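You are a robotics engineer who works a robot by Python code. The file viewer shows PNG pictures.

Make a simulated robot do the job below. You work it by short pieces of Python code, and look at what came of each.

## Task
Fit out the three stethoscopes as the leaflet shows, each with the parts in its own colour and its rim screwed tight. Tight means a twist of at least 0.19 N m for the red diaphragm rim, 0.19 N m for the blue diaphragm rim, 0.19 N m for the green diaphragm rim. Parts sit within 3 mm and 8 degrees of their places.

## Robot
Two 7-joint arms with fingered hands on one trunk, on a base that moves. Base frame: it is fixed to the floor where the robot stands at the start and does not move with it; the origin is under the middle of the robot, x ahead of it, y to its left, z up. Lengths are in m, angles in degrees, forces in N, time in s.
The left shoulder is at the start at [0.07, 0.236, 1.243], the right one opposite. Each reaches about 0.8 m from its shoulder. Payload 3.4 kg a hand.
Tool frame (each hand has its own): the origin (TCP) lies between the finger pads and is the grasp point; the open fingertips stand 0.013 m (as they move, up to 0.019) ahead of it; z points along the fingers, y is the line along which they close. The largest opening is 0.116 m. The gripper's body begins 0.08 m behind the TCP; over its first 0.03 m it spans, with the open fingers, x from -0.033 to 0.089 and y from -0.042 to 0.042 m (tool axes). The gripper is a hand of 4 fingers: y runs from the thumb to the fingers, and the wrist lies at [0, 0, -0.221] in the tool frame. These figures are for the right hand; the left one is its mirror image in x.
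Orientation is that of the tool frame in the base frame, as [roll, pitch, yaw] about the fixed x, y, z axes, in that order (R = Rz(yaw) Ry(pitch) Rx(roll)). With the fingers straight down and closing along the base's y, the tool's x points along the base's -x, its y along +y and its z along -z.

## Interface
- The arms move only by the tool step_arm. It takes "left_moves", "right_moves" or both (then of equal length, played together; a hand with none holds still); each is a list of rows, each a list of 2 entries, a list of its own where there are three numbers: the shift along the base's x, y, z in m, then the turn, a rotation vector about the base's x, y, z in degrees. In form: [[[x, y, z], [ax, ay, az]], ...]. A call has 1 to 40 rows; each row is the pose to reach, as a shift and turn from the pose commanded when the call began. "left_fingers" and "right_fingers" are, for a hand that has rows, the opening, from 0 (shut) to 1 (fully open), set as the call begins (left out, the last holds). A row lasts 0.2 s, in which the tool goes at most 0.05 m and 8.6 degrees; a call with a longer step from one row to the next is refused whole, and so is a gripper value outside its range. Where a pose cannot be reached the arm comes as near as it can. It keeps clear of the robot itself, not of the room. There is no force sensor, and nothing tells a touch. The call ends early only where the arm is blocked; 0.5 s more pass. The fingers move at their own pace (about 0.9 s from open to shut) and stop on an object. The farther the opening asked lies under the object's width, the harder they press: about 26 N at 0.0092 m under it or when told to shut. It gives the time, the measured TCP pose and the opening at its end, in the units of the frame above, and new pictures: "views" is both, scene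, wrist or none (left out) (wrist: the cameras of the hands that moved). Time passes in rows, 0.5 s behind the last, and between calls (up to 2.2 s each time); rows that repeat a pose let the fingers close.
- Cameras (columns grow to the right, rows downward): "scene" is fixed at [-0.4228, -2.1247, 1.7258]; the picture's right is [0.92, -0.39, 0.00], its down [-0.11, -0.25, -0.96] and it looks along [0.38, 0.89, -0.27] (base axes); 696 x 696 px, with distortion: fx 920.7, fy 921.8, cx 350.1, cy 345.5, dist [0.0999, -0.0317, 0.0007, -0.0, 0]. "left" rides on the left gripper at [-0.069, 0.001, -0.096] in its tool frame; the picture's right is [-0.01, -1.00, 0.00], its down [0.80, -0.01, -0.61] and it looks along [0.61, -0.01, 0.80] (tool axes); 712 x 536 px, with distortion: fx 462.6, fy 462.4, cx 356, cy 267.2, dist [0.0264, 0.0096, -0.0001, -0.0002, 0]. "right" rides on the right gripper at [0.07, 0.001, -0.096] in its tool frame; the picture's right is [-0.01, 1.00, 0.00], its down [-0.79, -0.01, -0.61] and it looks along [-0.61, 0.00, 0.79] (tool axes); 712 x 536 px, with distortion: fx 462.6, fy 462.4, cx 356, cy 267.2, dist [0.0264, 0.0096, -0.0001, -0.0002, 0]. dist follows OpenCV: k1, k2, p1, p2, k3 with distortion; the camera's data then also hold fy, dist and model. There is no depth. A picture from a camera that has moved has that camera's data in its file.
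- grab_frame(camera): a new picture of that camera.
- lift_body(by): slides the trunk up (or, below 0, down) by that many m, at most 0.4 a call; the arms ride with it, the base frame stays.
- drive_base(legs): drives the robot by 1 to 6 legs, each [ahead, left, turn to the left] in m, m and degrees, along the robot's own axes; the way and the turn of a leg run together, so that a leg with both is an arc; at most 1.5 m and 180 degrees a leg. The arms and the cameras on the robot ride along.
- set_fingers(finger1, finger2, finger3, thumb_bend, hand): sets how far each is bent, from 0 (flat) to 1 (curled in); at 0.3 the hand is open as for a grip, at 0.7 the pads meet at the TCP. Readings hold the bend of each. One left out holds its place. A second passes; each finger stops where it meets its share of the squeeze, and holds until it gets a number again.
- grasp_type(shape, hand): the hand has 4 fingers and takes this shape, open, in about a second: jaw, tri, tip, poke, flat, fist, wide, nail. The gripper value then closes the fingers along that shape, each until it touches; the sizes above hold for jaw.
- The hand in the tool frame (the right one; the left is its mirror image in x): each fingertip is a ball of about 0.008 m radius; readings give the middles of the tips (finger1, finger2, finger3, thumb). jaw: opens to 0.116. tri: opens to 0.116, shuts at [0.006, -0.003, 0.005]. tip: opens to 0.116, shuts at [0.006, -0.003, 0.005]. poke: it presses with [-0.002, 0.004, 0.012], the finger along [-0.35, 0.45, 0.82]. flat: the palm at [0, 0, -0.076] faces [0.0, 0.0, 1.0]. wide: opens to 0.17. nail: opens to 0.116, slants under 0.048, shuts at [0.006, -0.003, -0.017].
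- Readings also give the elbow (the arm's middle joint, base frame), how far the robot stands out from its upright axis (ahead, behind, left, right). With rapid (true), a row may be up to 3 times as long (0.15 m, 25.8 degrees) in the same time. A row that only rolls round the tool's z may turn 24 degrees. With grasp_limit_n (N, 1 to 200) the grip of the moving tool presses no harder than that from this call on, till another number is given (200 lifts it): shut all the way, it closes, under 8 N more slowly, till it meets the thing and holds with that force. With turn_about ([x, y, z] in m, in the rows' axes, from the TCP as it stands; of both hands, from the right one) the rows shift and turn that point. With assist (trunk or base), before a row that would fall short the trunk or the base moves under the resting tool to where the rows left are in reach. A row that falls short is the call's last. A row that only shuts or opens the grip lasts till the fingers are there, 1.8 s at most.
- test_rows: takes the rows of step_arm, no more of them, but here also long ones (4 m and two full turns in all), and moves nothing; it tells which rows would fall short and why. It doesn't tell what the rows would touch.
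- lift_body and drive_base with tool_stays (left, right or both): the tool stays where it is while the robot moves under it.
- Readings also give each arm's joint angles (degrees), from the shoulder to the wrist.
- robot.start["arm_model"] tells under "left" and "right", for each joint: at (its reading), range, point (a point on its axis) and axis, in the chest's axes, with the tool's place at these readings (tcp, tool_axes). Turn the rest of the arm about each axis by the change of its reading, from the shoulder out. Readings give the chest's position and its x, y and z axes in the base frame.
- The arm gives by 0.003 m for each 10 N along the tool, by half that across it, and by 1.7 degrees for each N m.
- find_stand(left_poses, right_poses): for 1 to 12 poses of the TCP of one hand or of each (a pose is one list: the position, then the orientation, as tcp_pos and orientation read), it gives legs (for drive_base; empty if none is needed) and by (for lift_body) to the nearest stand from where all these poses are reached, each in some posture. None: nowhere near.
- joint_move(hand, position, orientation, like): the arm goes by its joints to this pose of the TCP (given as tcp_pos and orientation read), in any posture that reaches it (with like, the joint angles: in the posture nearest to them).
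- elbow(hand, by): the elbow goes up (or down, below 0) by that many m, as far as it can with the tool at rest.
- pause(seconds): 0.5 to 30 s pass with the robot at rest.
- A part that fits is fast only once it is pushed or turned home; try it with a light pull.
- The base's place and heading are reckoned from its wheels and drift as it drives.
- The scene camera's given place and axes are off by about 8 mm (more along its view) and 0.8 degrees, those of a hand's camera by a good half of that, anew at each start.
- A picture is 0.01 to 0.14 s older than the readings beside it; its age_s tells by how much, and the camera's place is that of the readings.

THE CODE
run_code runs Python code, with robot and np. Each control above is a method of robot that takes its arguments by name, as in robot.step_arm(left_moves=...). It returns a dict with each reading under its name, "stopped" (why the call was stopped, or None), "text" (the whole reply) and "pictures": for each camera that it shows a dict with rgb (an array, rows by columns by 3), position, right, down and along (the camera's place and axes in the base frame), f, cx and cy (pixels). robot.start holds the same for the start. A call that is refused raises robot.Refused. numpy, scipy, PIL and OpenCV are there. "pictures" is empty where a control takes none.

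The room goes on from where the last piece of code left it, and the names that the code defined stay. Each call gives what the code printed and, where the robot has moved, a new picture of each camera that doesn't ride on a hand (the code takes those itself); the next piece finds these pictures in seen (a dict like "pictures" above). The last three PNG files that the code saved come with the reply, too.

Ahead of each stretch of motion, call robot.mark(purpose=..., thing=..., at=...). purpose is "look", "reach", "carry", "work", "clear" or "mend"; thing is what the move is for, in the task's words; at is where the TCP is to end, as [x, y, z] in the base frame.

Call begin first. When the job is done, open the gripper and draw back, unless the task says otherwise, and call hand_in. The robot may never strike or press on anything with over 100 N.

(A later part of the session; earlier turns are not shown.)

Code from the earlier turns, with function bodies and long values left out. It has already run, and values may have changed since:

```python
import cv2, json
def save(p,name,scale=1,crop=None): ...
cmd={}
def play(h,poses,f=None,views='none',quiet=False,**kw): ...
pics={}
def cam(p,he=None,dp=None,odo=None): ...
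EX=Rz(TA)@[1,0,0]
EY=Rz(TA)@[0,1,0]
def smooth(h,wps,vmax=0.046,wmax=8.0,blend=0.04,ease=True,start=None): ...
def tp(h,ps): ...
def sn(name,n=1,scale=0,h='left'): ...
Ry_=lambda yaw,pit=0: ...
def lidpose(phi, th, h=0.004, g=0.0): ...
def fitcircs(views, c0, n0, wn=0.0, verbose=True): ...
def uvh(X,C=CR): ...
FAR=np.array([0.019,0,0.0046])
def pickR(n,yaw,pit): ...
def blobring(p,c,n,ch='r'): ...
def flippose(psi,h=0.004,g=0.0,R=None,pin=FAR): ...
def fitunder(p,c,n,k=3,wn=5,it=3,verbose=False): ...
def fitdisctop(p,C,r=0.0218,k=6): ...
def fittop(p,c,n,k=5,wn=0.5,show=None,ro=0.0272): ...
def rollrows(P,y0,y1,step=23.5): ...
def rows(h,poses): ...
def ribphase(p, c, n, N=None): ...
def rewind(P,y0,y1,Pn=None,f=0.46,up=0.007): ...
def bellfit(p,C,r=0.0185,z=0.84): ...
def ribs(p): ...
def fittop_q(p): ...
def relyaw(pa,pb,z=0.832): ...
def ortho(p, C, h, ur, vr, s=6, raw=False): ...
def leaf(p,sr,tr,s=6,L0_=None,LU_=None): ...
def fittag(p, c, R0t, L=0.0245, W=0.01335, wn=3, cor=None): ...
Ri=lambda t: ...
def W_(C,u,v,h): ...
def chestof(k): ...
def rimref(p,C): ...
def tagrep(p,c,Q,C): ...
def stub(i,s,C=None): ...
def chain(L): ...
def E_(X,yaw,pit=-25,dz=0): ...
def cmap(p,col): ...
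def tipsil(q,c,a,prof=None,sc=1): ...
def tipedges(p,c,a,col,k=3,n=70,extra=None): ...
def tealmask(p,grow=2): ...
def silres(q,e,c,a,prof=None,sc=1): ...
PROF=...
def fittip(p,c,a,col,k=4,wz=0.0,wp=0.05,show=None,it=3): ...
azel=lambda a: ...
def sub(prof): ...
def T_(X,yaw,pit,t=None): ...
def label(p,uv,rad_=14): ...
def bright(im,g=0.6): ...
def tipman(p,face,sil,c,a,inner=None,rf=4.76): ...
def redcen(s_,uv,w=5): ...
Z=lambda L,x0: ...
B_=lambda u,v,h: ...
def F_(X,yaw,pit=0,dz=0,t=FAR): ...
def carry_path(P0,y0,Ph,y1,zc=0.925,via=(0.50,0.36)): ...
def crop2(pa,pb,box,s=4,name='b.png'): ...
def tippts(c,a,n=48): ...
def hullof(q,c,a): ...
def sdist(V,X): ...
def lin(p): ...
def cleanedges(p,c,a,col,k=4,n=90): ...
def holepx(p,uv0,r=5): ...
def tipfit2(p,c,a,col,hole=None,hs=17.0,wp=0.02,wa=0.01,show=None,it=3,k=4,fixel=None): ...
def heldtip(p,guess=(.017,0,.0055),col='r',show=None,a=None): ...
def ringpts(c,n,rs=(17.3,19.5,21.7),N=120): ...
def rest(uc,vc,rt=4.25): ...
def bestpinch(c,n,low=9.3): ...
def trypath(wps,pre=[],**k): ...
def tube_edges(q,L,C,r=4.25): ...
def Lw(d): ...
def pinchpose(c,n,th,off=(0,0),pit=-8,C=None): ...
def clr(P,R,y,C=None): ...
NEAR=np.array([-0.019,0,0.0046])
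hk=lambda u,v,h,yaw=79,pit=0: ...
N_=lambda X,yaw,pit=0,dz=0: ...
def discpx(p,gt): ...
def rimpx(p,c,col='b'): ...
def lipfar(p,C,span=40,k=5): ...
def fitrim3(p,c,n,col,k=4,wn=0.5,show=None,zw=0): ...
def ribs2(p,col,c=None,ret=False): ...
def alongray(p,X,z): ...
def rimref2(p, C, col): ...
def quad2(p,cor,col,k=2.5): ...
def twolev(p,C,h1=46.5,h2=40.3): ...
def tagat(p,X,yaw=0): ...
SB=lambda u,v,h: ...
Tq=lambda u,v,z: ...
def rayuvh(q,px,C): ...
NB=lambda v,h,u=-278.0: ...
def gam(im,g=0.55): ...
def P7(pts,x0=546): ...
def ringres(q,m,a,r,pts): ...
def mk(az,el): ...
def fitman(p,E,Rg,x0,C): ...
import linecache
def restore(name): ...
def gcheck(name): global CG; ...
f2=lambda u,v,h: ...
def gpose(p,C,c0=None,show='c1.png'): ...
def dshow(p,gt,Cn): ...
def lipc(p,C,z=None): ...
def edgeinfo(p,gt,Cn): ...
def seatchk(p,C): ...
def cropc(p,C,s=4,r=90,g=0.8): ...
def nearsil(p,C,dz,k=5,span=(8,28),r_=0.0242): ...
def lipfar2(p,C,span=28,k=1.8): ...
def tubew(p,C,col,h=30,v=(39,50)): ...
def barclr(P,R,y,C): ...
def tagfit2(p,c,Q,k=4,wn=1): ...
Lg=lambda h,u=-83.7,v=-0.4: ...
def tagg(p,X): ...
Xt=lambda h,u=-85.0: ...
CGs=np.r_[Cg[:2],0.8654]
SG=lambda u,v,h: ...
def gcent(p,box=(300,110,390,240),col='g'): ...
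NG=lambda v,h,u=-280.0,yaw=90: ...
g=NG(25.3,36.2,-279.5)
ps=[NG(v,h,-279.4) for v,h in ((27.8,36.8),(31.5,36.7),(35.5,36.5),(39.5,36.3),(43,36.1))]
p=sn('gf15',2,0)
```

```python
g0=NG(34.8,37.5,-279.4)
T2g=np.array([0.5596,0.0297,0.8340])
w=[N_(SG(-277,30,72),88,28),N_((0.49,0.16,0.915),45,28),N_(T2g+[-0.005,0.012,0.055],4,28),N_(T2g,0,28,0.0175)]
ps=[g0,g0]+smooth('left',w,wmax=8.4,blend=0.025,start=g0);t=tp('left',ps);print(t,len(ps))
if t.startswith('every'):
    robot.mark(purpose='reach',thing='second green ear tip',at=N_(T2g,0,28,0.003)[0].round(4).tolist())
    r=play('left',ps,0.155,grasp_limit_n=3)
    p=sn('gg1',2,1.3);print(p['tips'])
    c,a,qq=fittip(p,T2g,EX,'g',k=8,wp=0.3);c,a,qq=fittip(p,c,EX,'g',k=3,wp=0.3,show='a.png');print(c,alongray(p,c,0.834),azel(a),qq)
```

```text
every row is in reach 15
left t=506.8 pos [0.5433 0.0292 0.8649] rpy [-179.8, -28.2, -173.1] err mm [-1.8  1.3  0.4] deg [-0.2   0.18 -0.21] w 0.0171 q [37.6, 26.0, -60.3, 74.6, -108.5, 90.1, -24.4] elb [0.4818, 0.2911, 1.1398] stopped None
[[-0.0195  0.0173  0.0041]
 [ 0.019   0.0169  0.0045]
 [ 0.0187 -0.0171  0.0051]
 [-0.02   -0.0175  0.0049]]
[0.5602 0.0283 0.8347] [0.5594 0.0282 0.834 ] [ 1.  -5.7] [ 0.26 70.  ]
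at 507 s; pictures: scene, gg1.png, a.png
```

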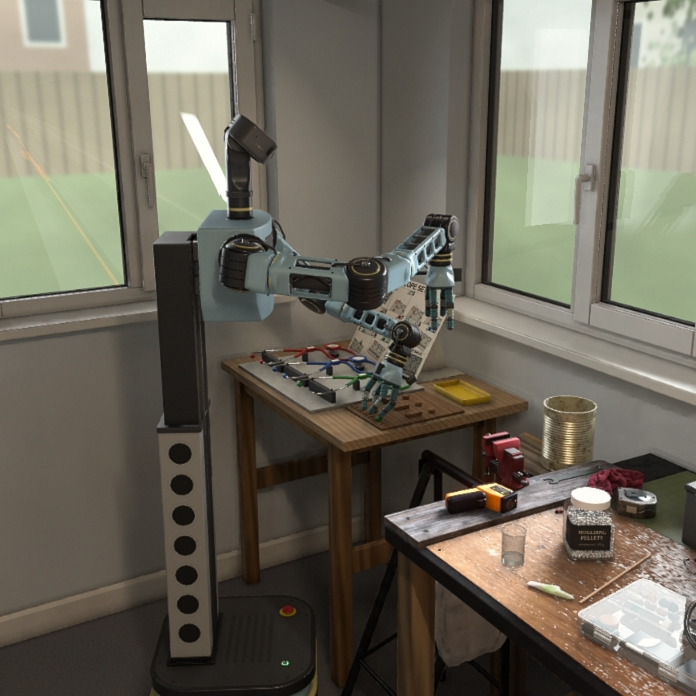

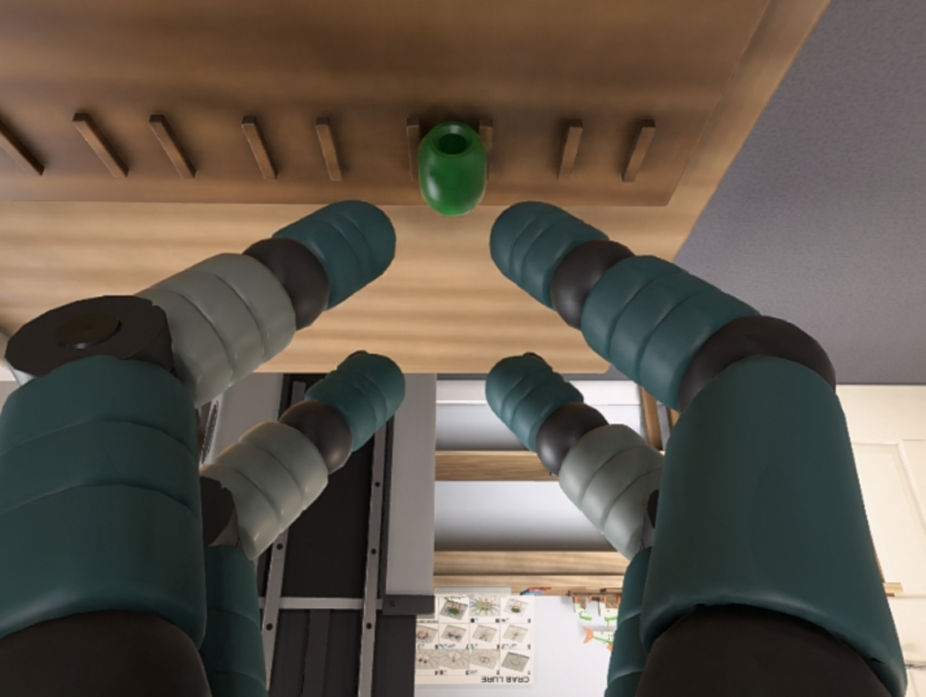

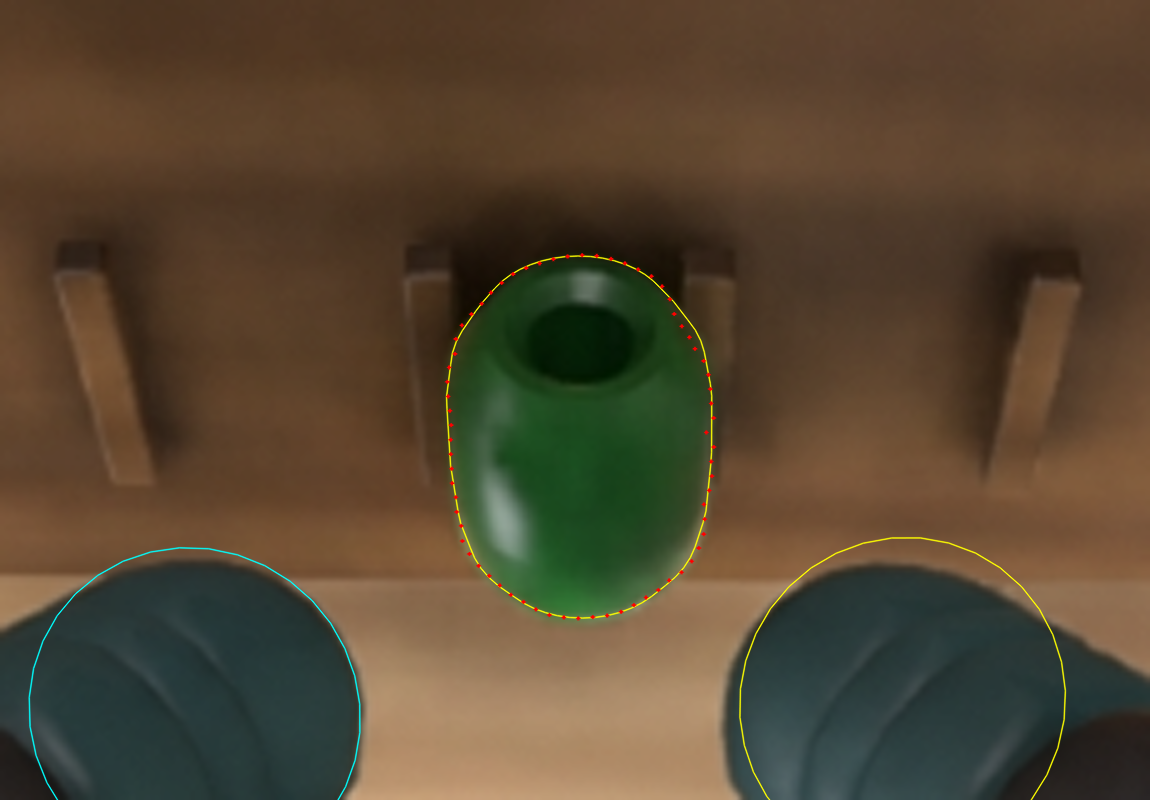

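```python
X2=np.r_[(alongray(p,c,0.834)+EX*0.0012+EY*0.0002)[:2],0.8372]
play('left',[N_(X2,0,28,dz) for dz in (0.008,0.003,0)])
p=sn('gg2',2,0);print(p['tips'],gcent(p),gcent(pics['gf5']))
a0=gcent(p)
if abs(a0[0]-342.5)<8 and abs(a0[1]-gcent(pics['gf5'])[1])<7:
    play('left',[cmd['left']],f=0.09,grasp_limit_n=3)
    p=sn('gg3',2,0);print(p['tips'],gcent(p))
save(np.hstack([gam(cv2.resize(pp['rgb'][120:240,265:425],None,fx=4,fy=4,interpolation=cv2.INTER_CUBIC),0.7) for pp in [pics['gg2'],p]]),'b.png')
```

```text
left t=508.0 pos [0.5443 0.0277 0.851 ] rpy [-179.7, -28.1, -173.1] err mm [-1.7  1.   0.8] deg [-0.28  0.07 -0.16] w 0.0176 q [37.5, 24.5, -60.9, 70.9, -109.0, 88.4, -26.3] elb [0.4785, 0.2842, 1.1371] stopped None
[[-0.0195  0.0173  0.0041]
 [ 0.019   0.0169  0.0045]
 [ 0.0187 -0.0171  0.0051]
 [-0.0178 -0.0173  0.0054]] [ 342.4  174.5  141.   211.  2744. ] [ 346.   173.6  140.   210.  2751. ]
left t=508.9 pos [0.5435 0.0281 0.85  ] rpy [-179.8, -28.1, -173.0] err mm [-2.5  1.4 -0.2] deg [-0.19  0.08 -0.11] w 0.0134 q [37.5, 24.4, -61.0, 70.8, -109.0, 88.4, -26.3] elb [0.4785, 0.2842, 1.1371] stopped None
[[-0.0188  0.0131  0.0043]
 [ 0.0191  0.0096  0.0028]
 [ 0.0189 -0.0108  0.0026]
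 [-0.0172 -0.0123  0.005 ]] [ 341.9  177.1  143.   213.  2826. ]
at 509 s; pictures: scene, b.png
```

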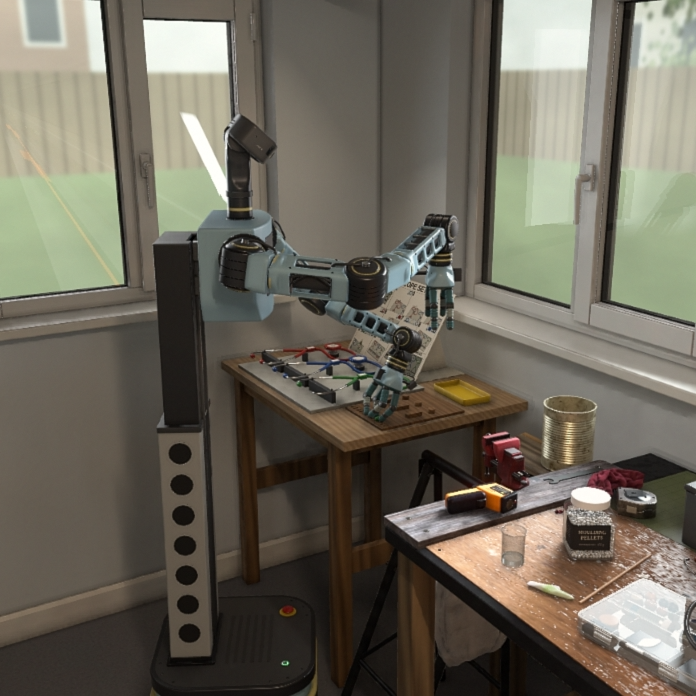

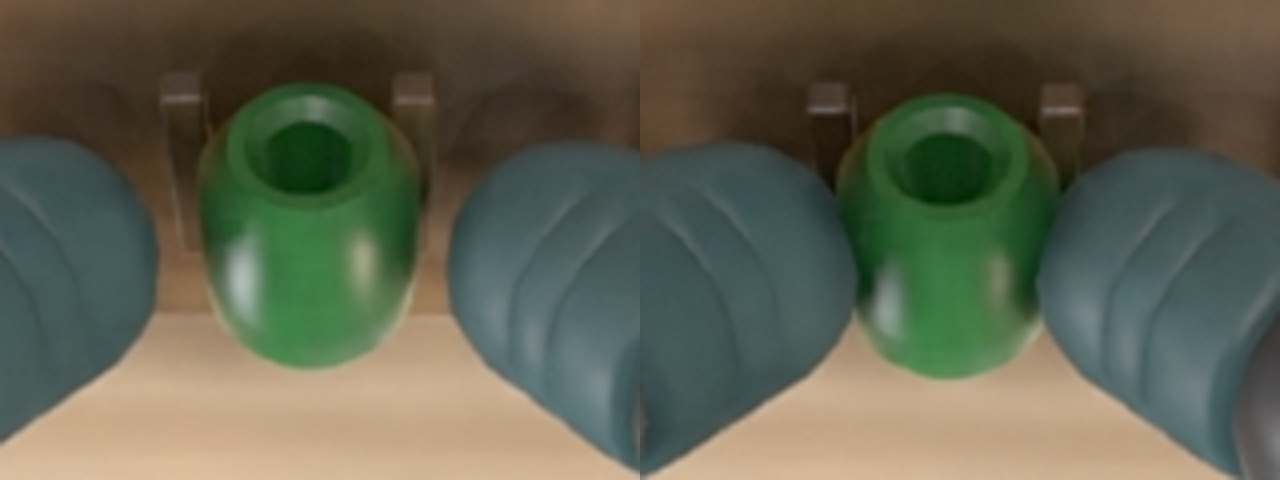

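```python
import inspect
ks_=sorted([k for k in linecache.cache if str(k).startswith('code')],key=lambda s:int(s[4:]) if s[4:].isdigit() else 0)
cells={int(k[4:]):''.join(linecache.cache[k][2]) for k in ks_ if k[4:].isdigit()}
print(X2,cmd['left'][0],NEAR,FAR)
save(pics['gg3'],'a.png',1)
```

```text
[0.5605 0.0286 0.8372] [0.546  0.0267 0.8502] [-0.019   0.      0.0046] [0.019  0.     0.0046]
at 509 s; pictures: a.png
```

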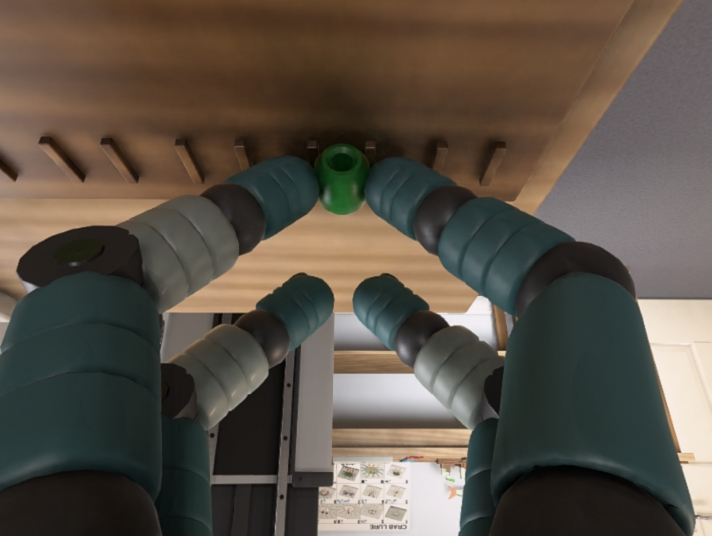

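```python
print(cells[394][900:])
w=[N_(X2+[-0.005,0.005,0.045],-5,28),N_((0.49,0.15,0.915),-45,28),N_(SG(-275,-25,75),-88,28),N_(SG(-278.5,-21,54),-90,28)]
lift=[N_(X2,0,28,dz) for dz in (0.002,0.006,0.013)]
ps=smooth('left',w,vmax=0.042,wmax=8.4,blend=0.03,start=lift[-1])
t=tp('left',lift+ps);print(t,len(ps))
if t.startswith('every'):
    robot.mark(purpose='carry',thing='second green ear tip',at=N_(SG(-279,-33,43),-90,28)[0].round(4).tolist())
    play('left',lift)
    p=sn('gg4',1,0);a0,a1=gcent(pics['gg3']),gcent(p);print(a0,a1,p['tips'])
    if abs(a1[1]-a0[1])<7 and abs(a1[0]-a0[0])<7:
        play('left',ps)
        p=sn('gg5',2,1.3);print(p['tips'],gcent(p))
        save(ortho(p,CGs,37,(-295,-260),(-75,65),8),'b.png')
    else: save(p,'a.png')
```

```text
blend=0.03);t=tp('left',ps);print(len(ps),t)
if t.startswith('every') and abs(a1[1]-a0[1])<7:
    play('left',ps)
    p=sn('gf8',2,1.3);print(p['tips'],gcent(p))
    save(ortho(p,CGs,38,(-295,-260),(-75,65),8),'a.png')
every row is in reach 13
left t=510.2 pos [0.5438 0.0263 0.8648] rpy [-179.8, -28.1, -173.0] err mm [-2.2 -0.4  1.6] deg [-0.19  0.08 -0.11] w 0.0111 q [37.9, 25.6, -60.6, 73.6, -108.4, 89.8, -24.7] elb [0.4819, 0.2914, 1.1395] stopped None
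[ 341.9  177.1  143.   213.  2826. ] [ 340.3  176.2  143.   212.  2651. ] [[-0.0188  0.0131  0.0043]
 [ 0.0192  0.0082  0.0028]
 [ 0.0191 -0.0089  0.0027]
 [-0.0172 -0.0123  0.005 ]]
left t=513.4 pos [0.4307 0.2597 0.8972] rpy [-179.9, -27.8, 97.1] err mm [-3.7  0.2  0.8] deg [-0.21  0.06 -0.05] w 0.0097 q [33.4, 61.8, -86.7, 128.9, -135.8, 99.7, -77.8] elb [0.4533, 0.4398, 1.2083] stopped None
[[-0.0183  0.0141  0.0048]
 [ 0.0192  0.0107  0.0041]
 [ 0.0194 -0.0123  0.0035]
 [-0.0183 -0.0134  0.0049]] [ 339.6  183.2  141.   239.  3219. ]
at 513 s; pictures: scene, gg5.png, b.png
```

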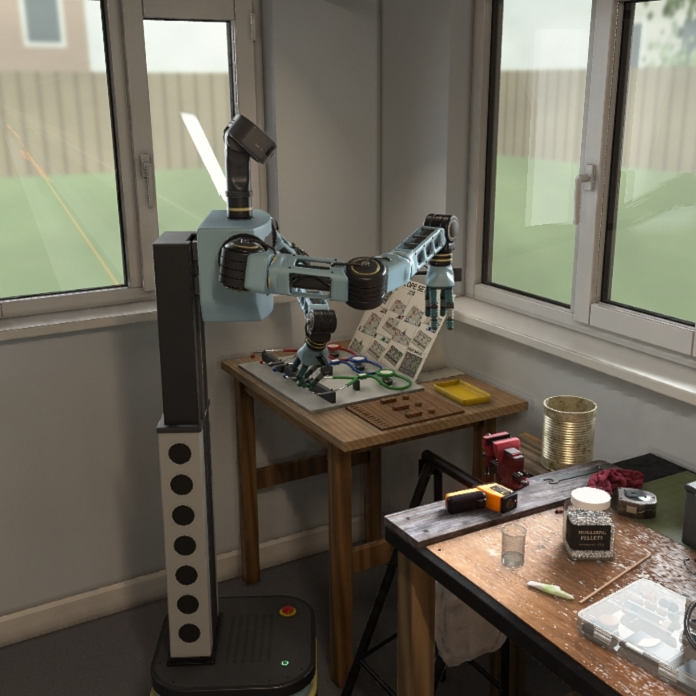

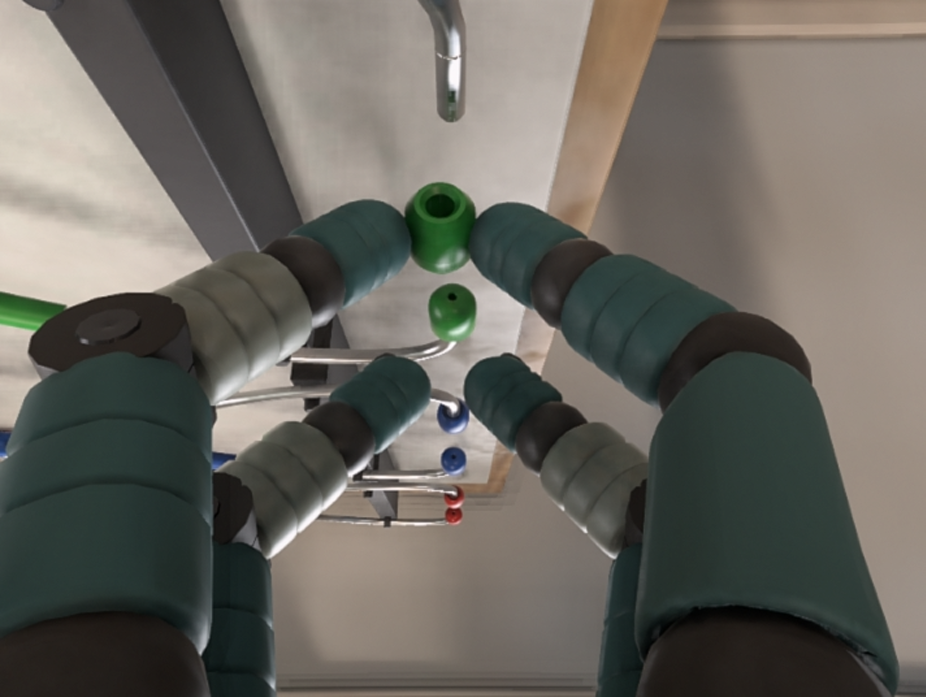

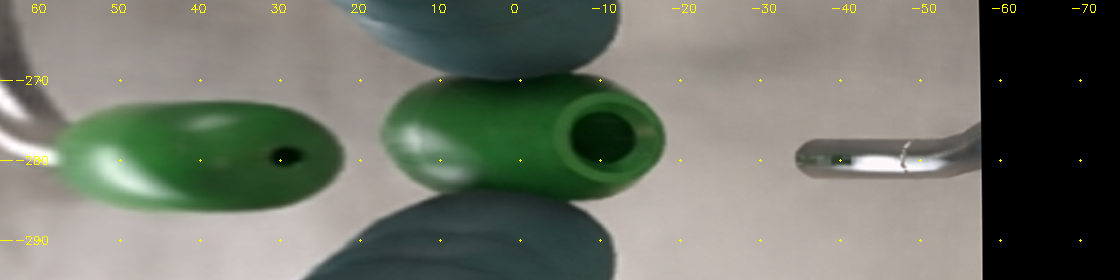

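```python
p=pics['gg5'];q=cam(p)
print(uvh(q['position'],CGs),uvh(cam(pics['gf8'])['position'],CGs))
c,a,qq=fittip(p,SG(-278,-16.5,47.5),-EY,'g',k=4,wp=0.3);print(uvh(c,CGs),azel(a),qq)
A_=uvh(q['position'],CGs)
for nm,v in (('tick',-48.2),('nose',-34.6),('hole',29.2)): print(nm,(A_[1]-v)/(A_[2]-37))
save(np.vstack([ortho(pics['gg5'],CGs,37,(-292,-264),(-60,60),9),ortho(pics['gf8'],CGs,37,(-292,-264),(-60,60),9)[:,::-1]]),'a.png')
save(np.hstack([gam(cv2.resize(pics[k]['rgb'][20:280,290:400],None,fx=4,fy=4,interpolation=cv2.INTER_CUBIC),0.7) for k in ['gf8','gg5']]),'b.png')
```

```text
[-281.4 -116.7  121.1] [-275.1  113.7  121.1]
[-277.7  -16.    47.9] [-89.9  -6.1] [ 0.26 48.  ]
tick -0.8145065398335316
nose -0.976218787158145
hole -1.7348394768133177
at 513 s; pictures: a.png, b.png
```

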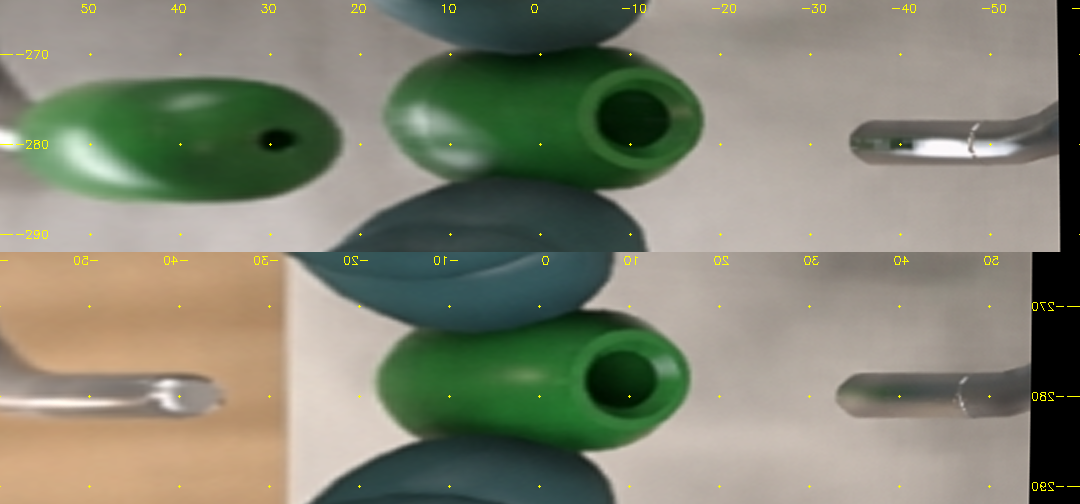

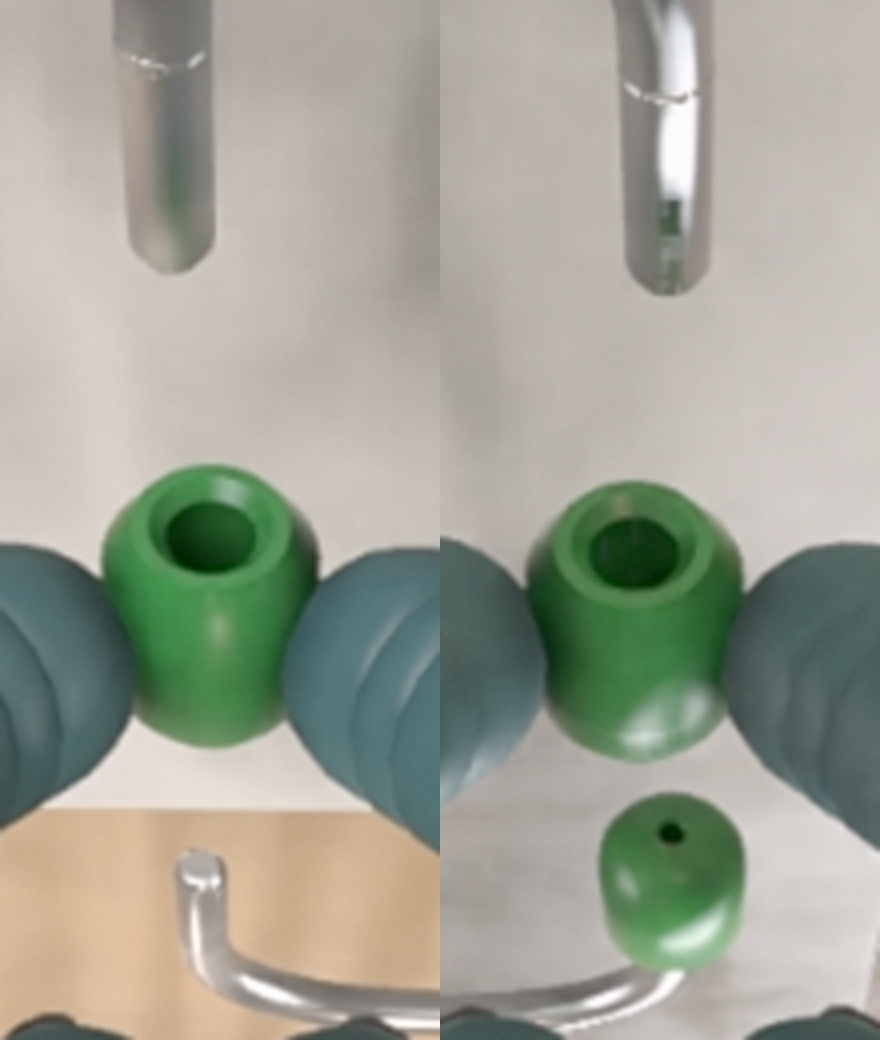

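```python
NM=lambda v,h,u=-280.5:NG(-v,h,u,-90)
ps=[NM(22.3,49,-279.8),NM(24.3,44.5),NM(26.6,43.3)];t=tp('left',ps);print(t)
if t.startswith('every'):
    play('left',ps)
    p=sn('gg6',2,0);q=cam(p);print(p['tips'],gcent(p))
    c,a,qq=fittip(p,SG(-280,-22,37),-EY,'g',k=4,wp=0.3);print(uvh(c,CGs),azel(a),qq)
    save(np.hstack([gam(cv2.resize(pics[k]['rgb'][80:290,290:400],None,fx=5,fy=5,interpolation=cv2.INTER_CUBIC),0.7) for k in ['gf9','gg6']]),'a.png')
    save(np.vstack([ortho(p,CGs,37,(-292,-264),(-60,60),9),ortho(pics['gf9'],CGs,37,(-292,-264),(-60,60),9)[:,::-1]]),'b.png')
```

```text
every row is in reach
left t=514.4 pos [0.4319 0.2556 0.8857] rpy [-179.8, -27.8, 97.1] err mm [-1.2  1.9  0. ] deg [-0.22  0.15 -0.01] w 0.0097 q [32.9, 59.6, -87.3, 126.6, -136.6, 99.2, -77.4] elb [0.4521, 0.4371, 1.1971] stopped None
[[-0.0183  0.0141  0.0048]
 [ 0.0192  0.0107  0.0041]
 [ 0.0194 -0.0123  0.0035]
 [-0.0183 -0.0134  0.0049]] [ 337.7  171.4  136.   209.  2660. ]
[-279.7  -20.6   36.5] [-90.   -6.9] [ 0.26 44.  ]
at 514 s; pictures: scene, a.png, b.png
```

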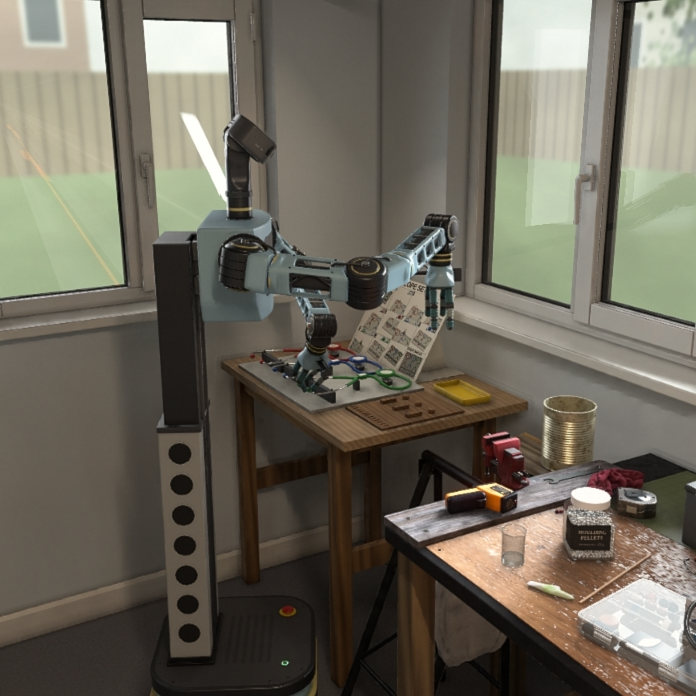

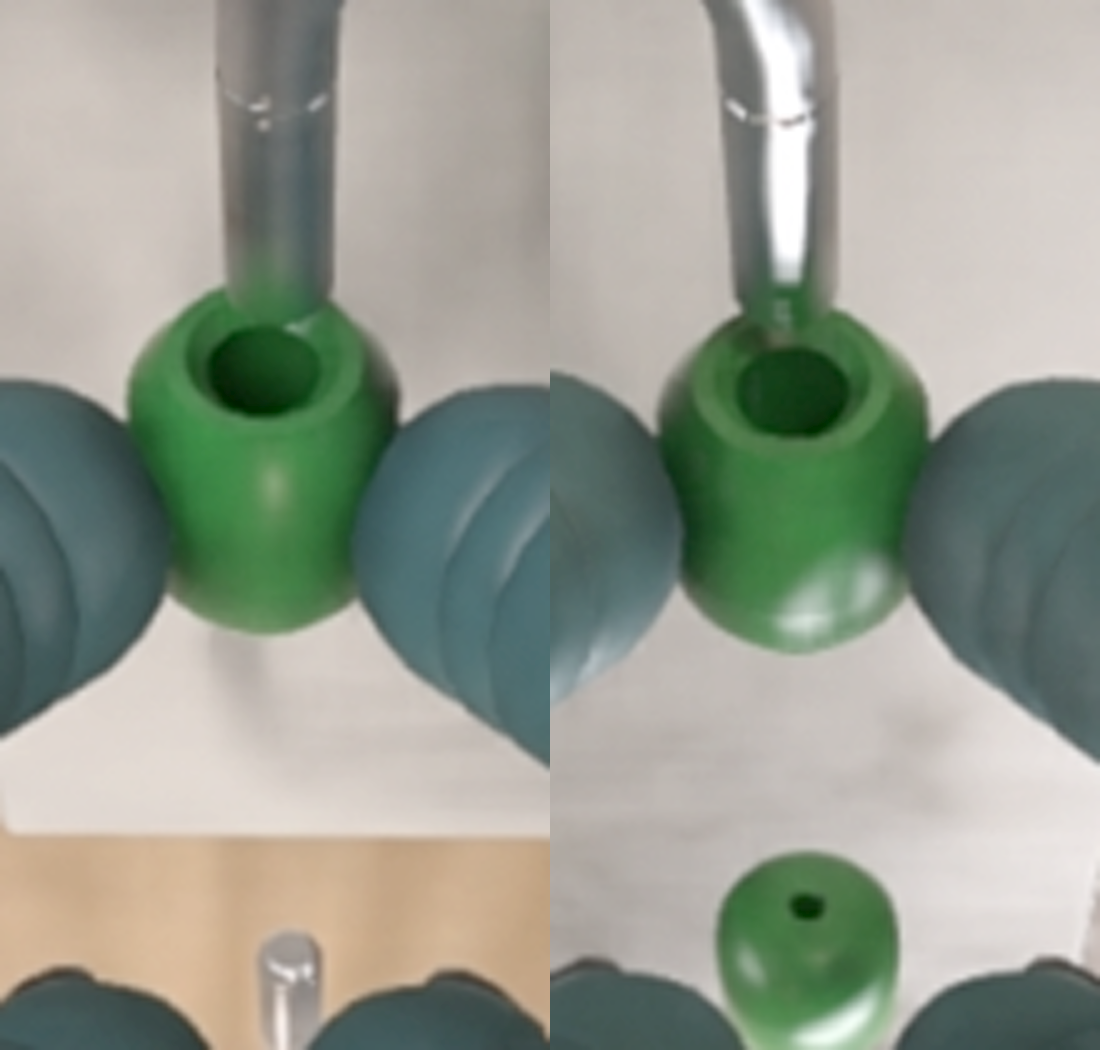

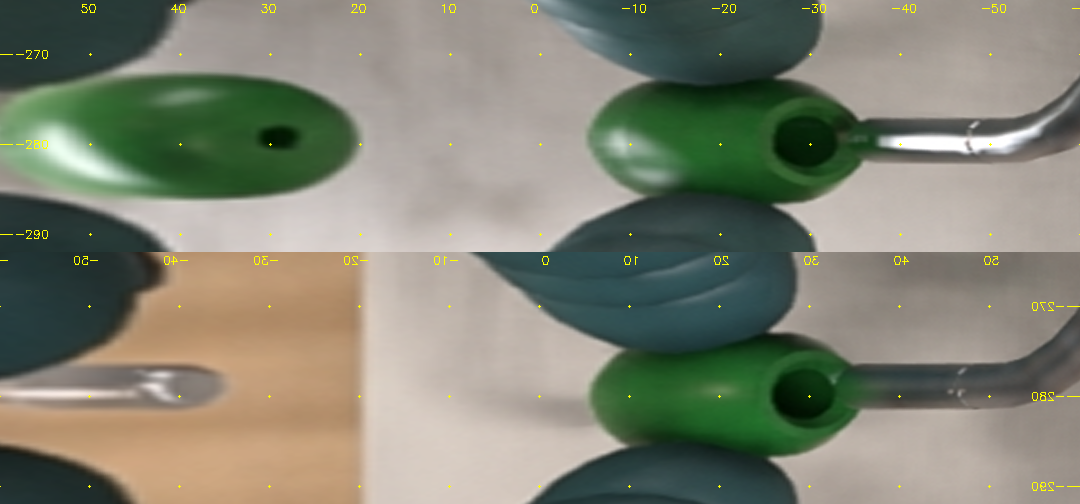

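```python
for k,c0,a0,sg in (('gf9',SG(-280,20.5,37),EY,1),('gg6',SG(-280,-21,37),-EY,-1)):
    c,a,qq=fittip(pics[k],c0,a0,'g',k=4,wp=0.3);print(k,uvh(c,CGs),azel(a),'mouth',uvh(c+a*0.009,CGs),qq,((pics[k]['tcp'][0]-pics[k]['cmd'][0])*1e3).round(1))
play('left',[NM(29.2,43.7,-280.3),NM(31.9,43.7,-280.3)])
p=sn('gg7',2,0);q=cam(p);print(p['tips'],gcent(p),gcent(pics['gf10']))
save(np.hstack([gam(cv2.resize(pics[k]['rgb'][95:225,295:390],None,fx=5,fy=5,interpolation=cv2.INTER_CUBIC),0.6) for k in ['gg6','gg7','gf10']]),'a.png')
save(np.vstack([ortho(p,CGs,37,(-292,-264),(-60,60),9),ortho(pics['gf10'],CGs,37,(-292,-264),(-60,60),9)[:,::-1]]),'b.png')
```

```text
gf9 [-279.9   20.7   36.6] [90.1 -4.4] mouth [-279.9   29.7   35.9] [ 0.2 41. ] [-2.4 -0.4  0.8]
gg6 [-279.7  -20.9   36.8] [-89.8  -6.3] mouth [-279.7  -29.8   35.8] [ 0.24 43.  ] [-1.2  1.9  0. ]
left t=515.3 pos [0.4316 0.25   0.886 ] rpy [-179.9, -27.7, 97.2] err mm [-2.4  1.6 -0.1] deg [-0.31  0.05  0.05] w 0.0106 q [33.1, 58.5, -87.1, 126.1, -136.3, 99.8, -77.1] elb [0.4542, 0.4286, 1.1953] stopped None
[[-0.0193  0.0123  0.0041]
 [ 0.0191  0.0119  0.0049]
 [ 0.0194 -0.0123  0.0035]
 [-0.0178 -0.0114  0.0041]] [ 325.5  165.7  143.   190.  1023. ] [ 341.8  170.4  141.   203.  2495. ]
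at 515 s; pictures: scene, a.png, b.png
```

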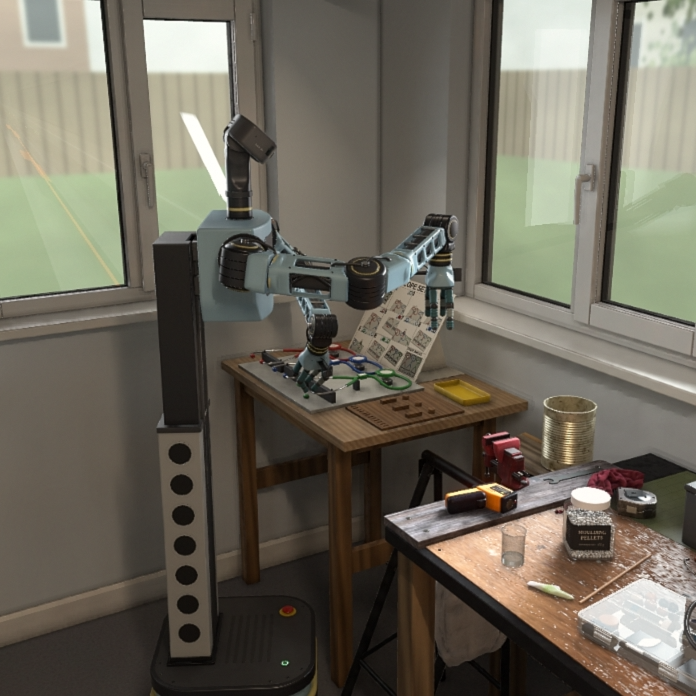

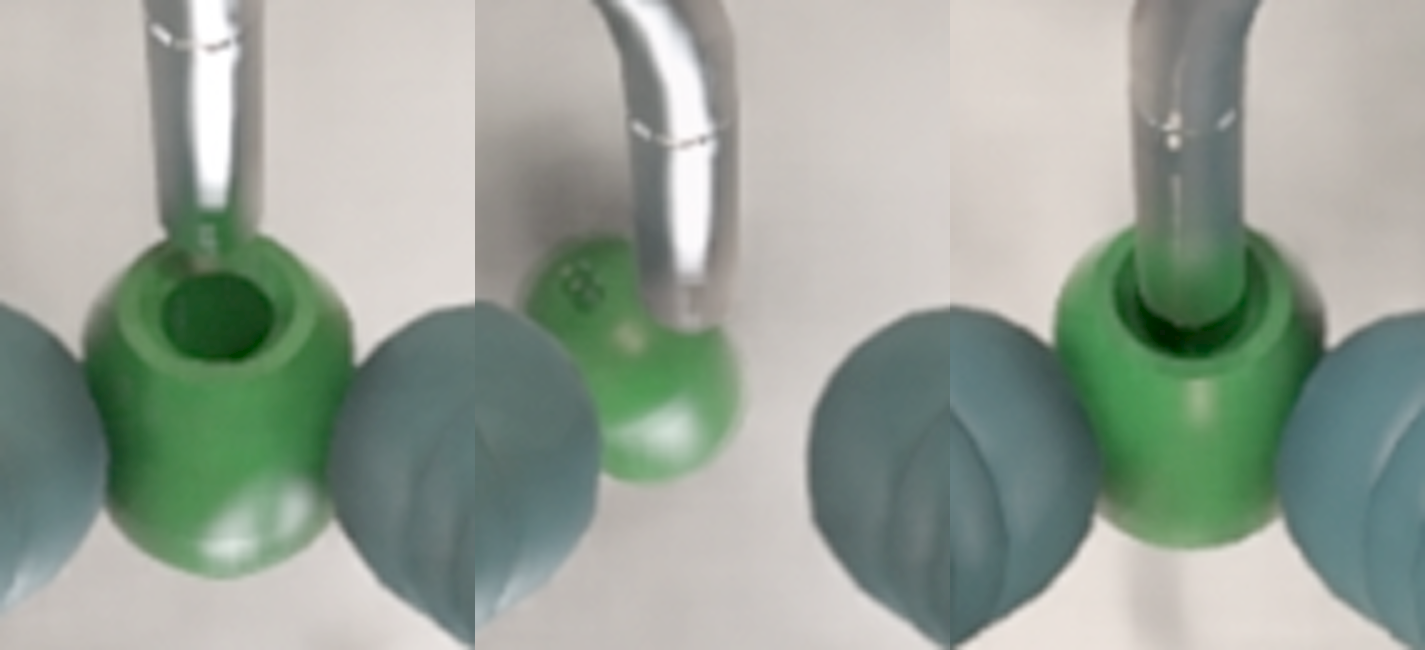

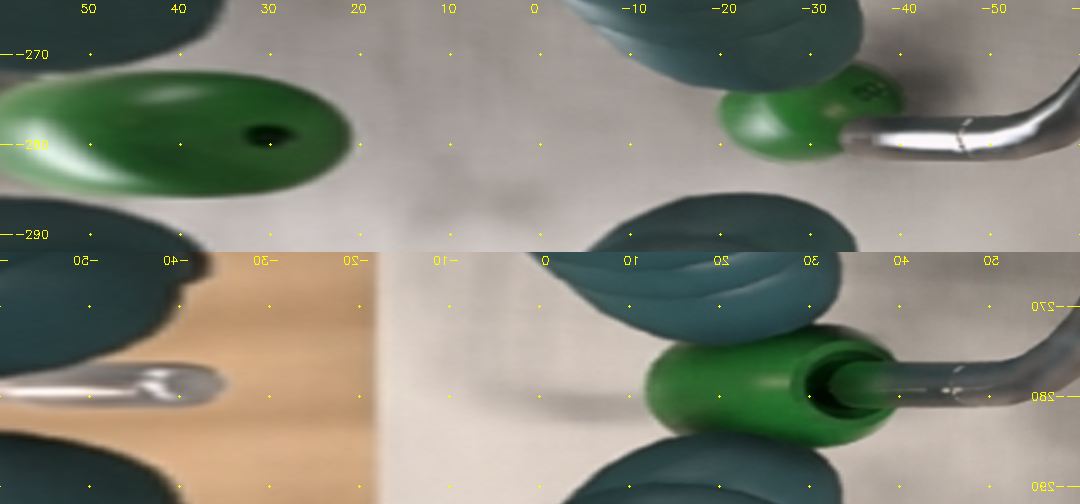

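```python
p=sn('gg8',4,1.5);q=cam(p)
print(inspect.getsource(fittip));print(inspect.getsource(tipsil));print(PROF)
save(ortho(p,CGs,7,(-310,-230),(-70,30),9),'b.png')
save(gam(cv2.resize(p['rgb'][110:230,270:390],None,fx=8,fy=8,interpolation=cv2.INTER_CUBIC),0.7),'a.png')
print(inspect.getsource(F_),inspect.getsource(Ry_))
```

```text
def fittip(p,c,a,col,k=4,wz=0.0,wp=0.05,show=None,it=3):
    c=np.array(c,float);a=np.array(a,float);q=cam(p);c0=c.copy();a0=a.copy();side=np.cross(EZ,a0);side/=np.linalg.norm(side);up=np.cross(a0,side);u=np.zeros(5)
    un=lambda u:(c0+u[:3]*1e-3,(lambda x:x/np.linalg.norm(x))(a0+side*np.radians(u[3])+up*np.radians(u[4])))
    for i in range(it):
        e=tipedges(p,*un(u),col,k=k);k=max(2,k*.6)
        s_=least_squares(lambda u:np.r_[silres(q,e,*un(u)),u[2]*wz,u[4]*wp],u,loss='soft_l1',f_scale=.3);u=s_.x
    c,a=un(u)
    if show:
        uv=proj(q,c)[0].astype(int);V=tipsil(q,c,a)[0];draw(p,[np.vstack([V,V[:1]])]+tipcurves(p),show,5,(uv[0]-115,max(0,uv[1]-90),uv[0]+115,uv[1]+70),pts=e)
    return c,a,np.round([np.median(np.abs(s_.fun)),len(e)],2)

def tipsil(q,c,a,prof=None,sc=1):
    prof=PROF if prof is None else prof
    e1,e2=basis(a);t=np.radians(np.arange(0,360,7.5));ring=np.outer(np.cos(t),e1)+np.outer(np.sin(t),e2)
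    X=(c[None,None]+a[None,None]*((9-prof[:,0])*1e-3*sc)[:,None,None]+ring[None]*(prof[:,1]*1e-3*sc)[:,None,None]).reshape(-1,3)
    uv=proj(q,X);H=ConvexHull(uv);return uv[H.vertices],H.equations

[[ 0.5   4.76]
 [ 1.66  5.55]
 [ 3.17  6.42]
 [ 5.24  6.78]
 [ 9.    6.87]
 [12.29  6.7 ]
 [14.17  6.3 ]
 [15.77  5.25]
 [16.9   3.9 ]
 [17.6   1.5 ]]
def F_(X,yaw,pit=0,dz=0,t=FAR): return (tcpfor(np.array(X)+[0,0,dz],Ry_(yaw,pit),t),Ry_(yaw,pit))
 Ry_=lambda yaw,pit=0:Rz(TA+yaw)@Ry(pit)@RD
at 516 s; pictures: gg8.png, b.png, a.png
```

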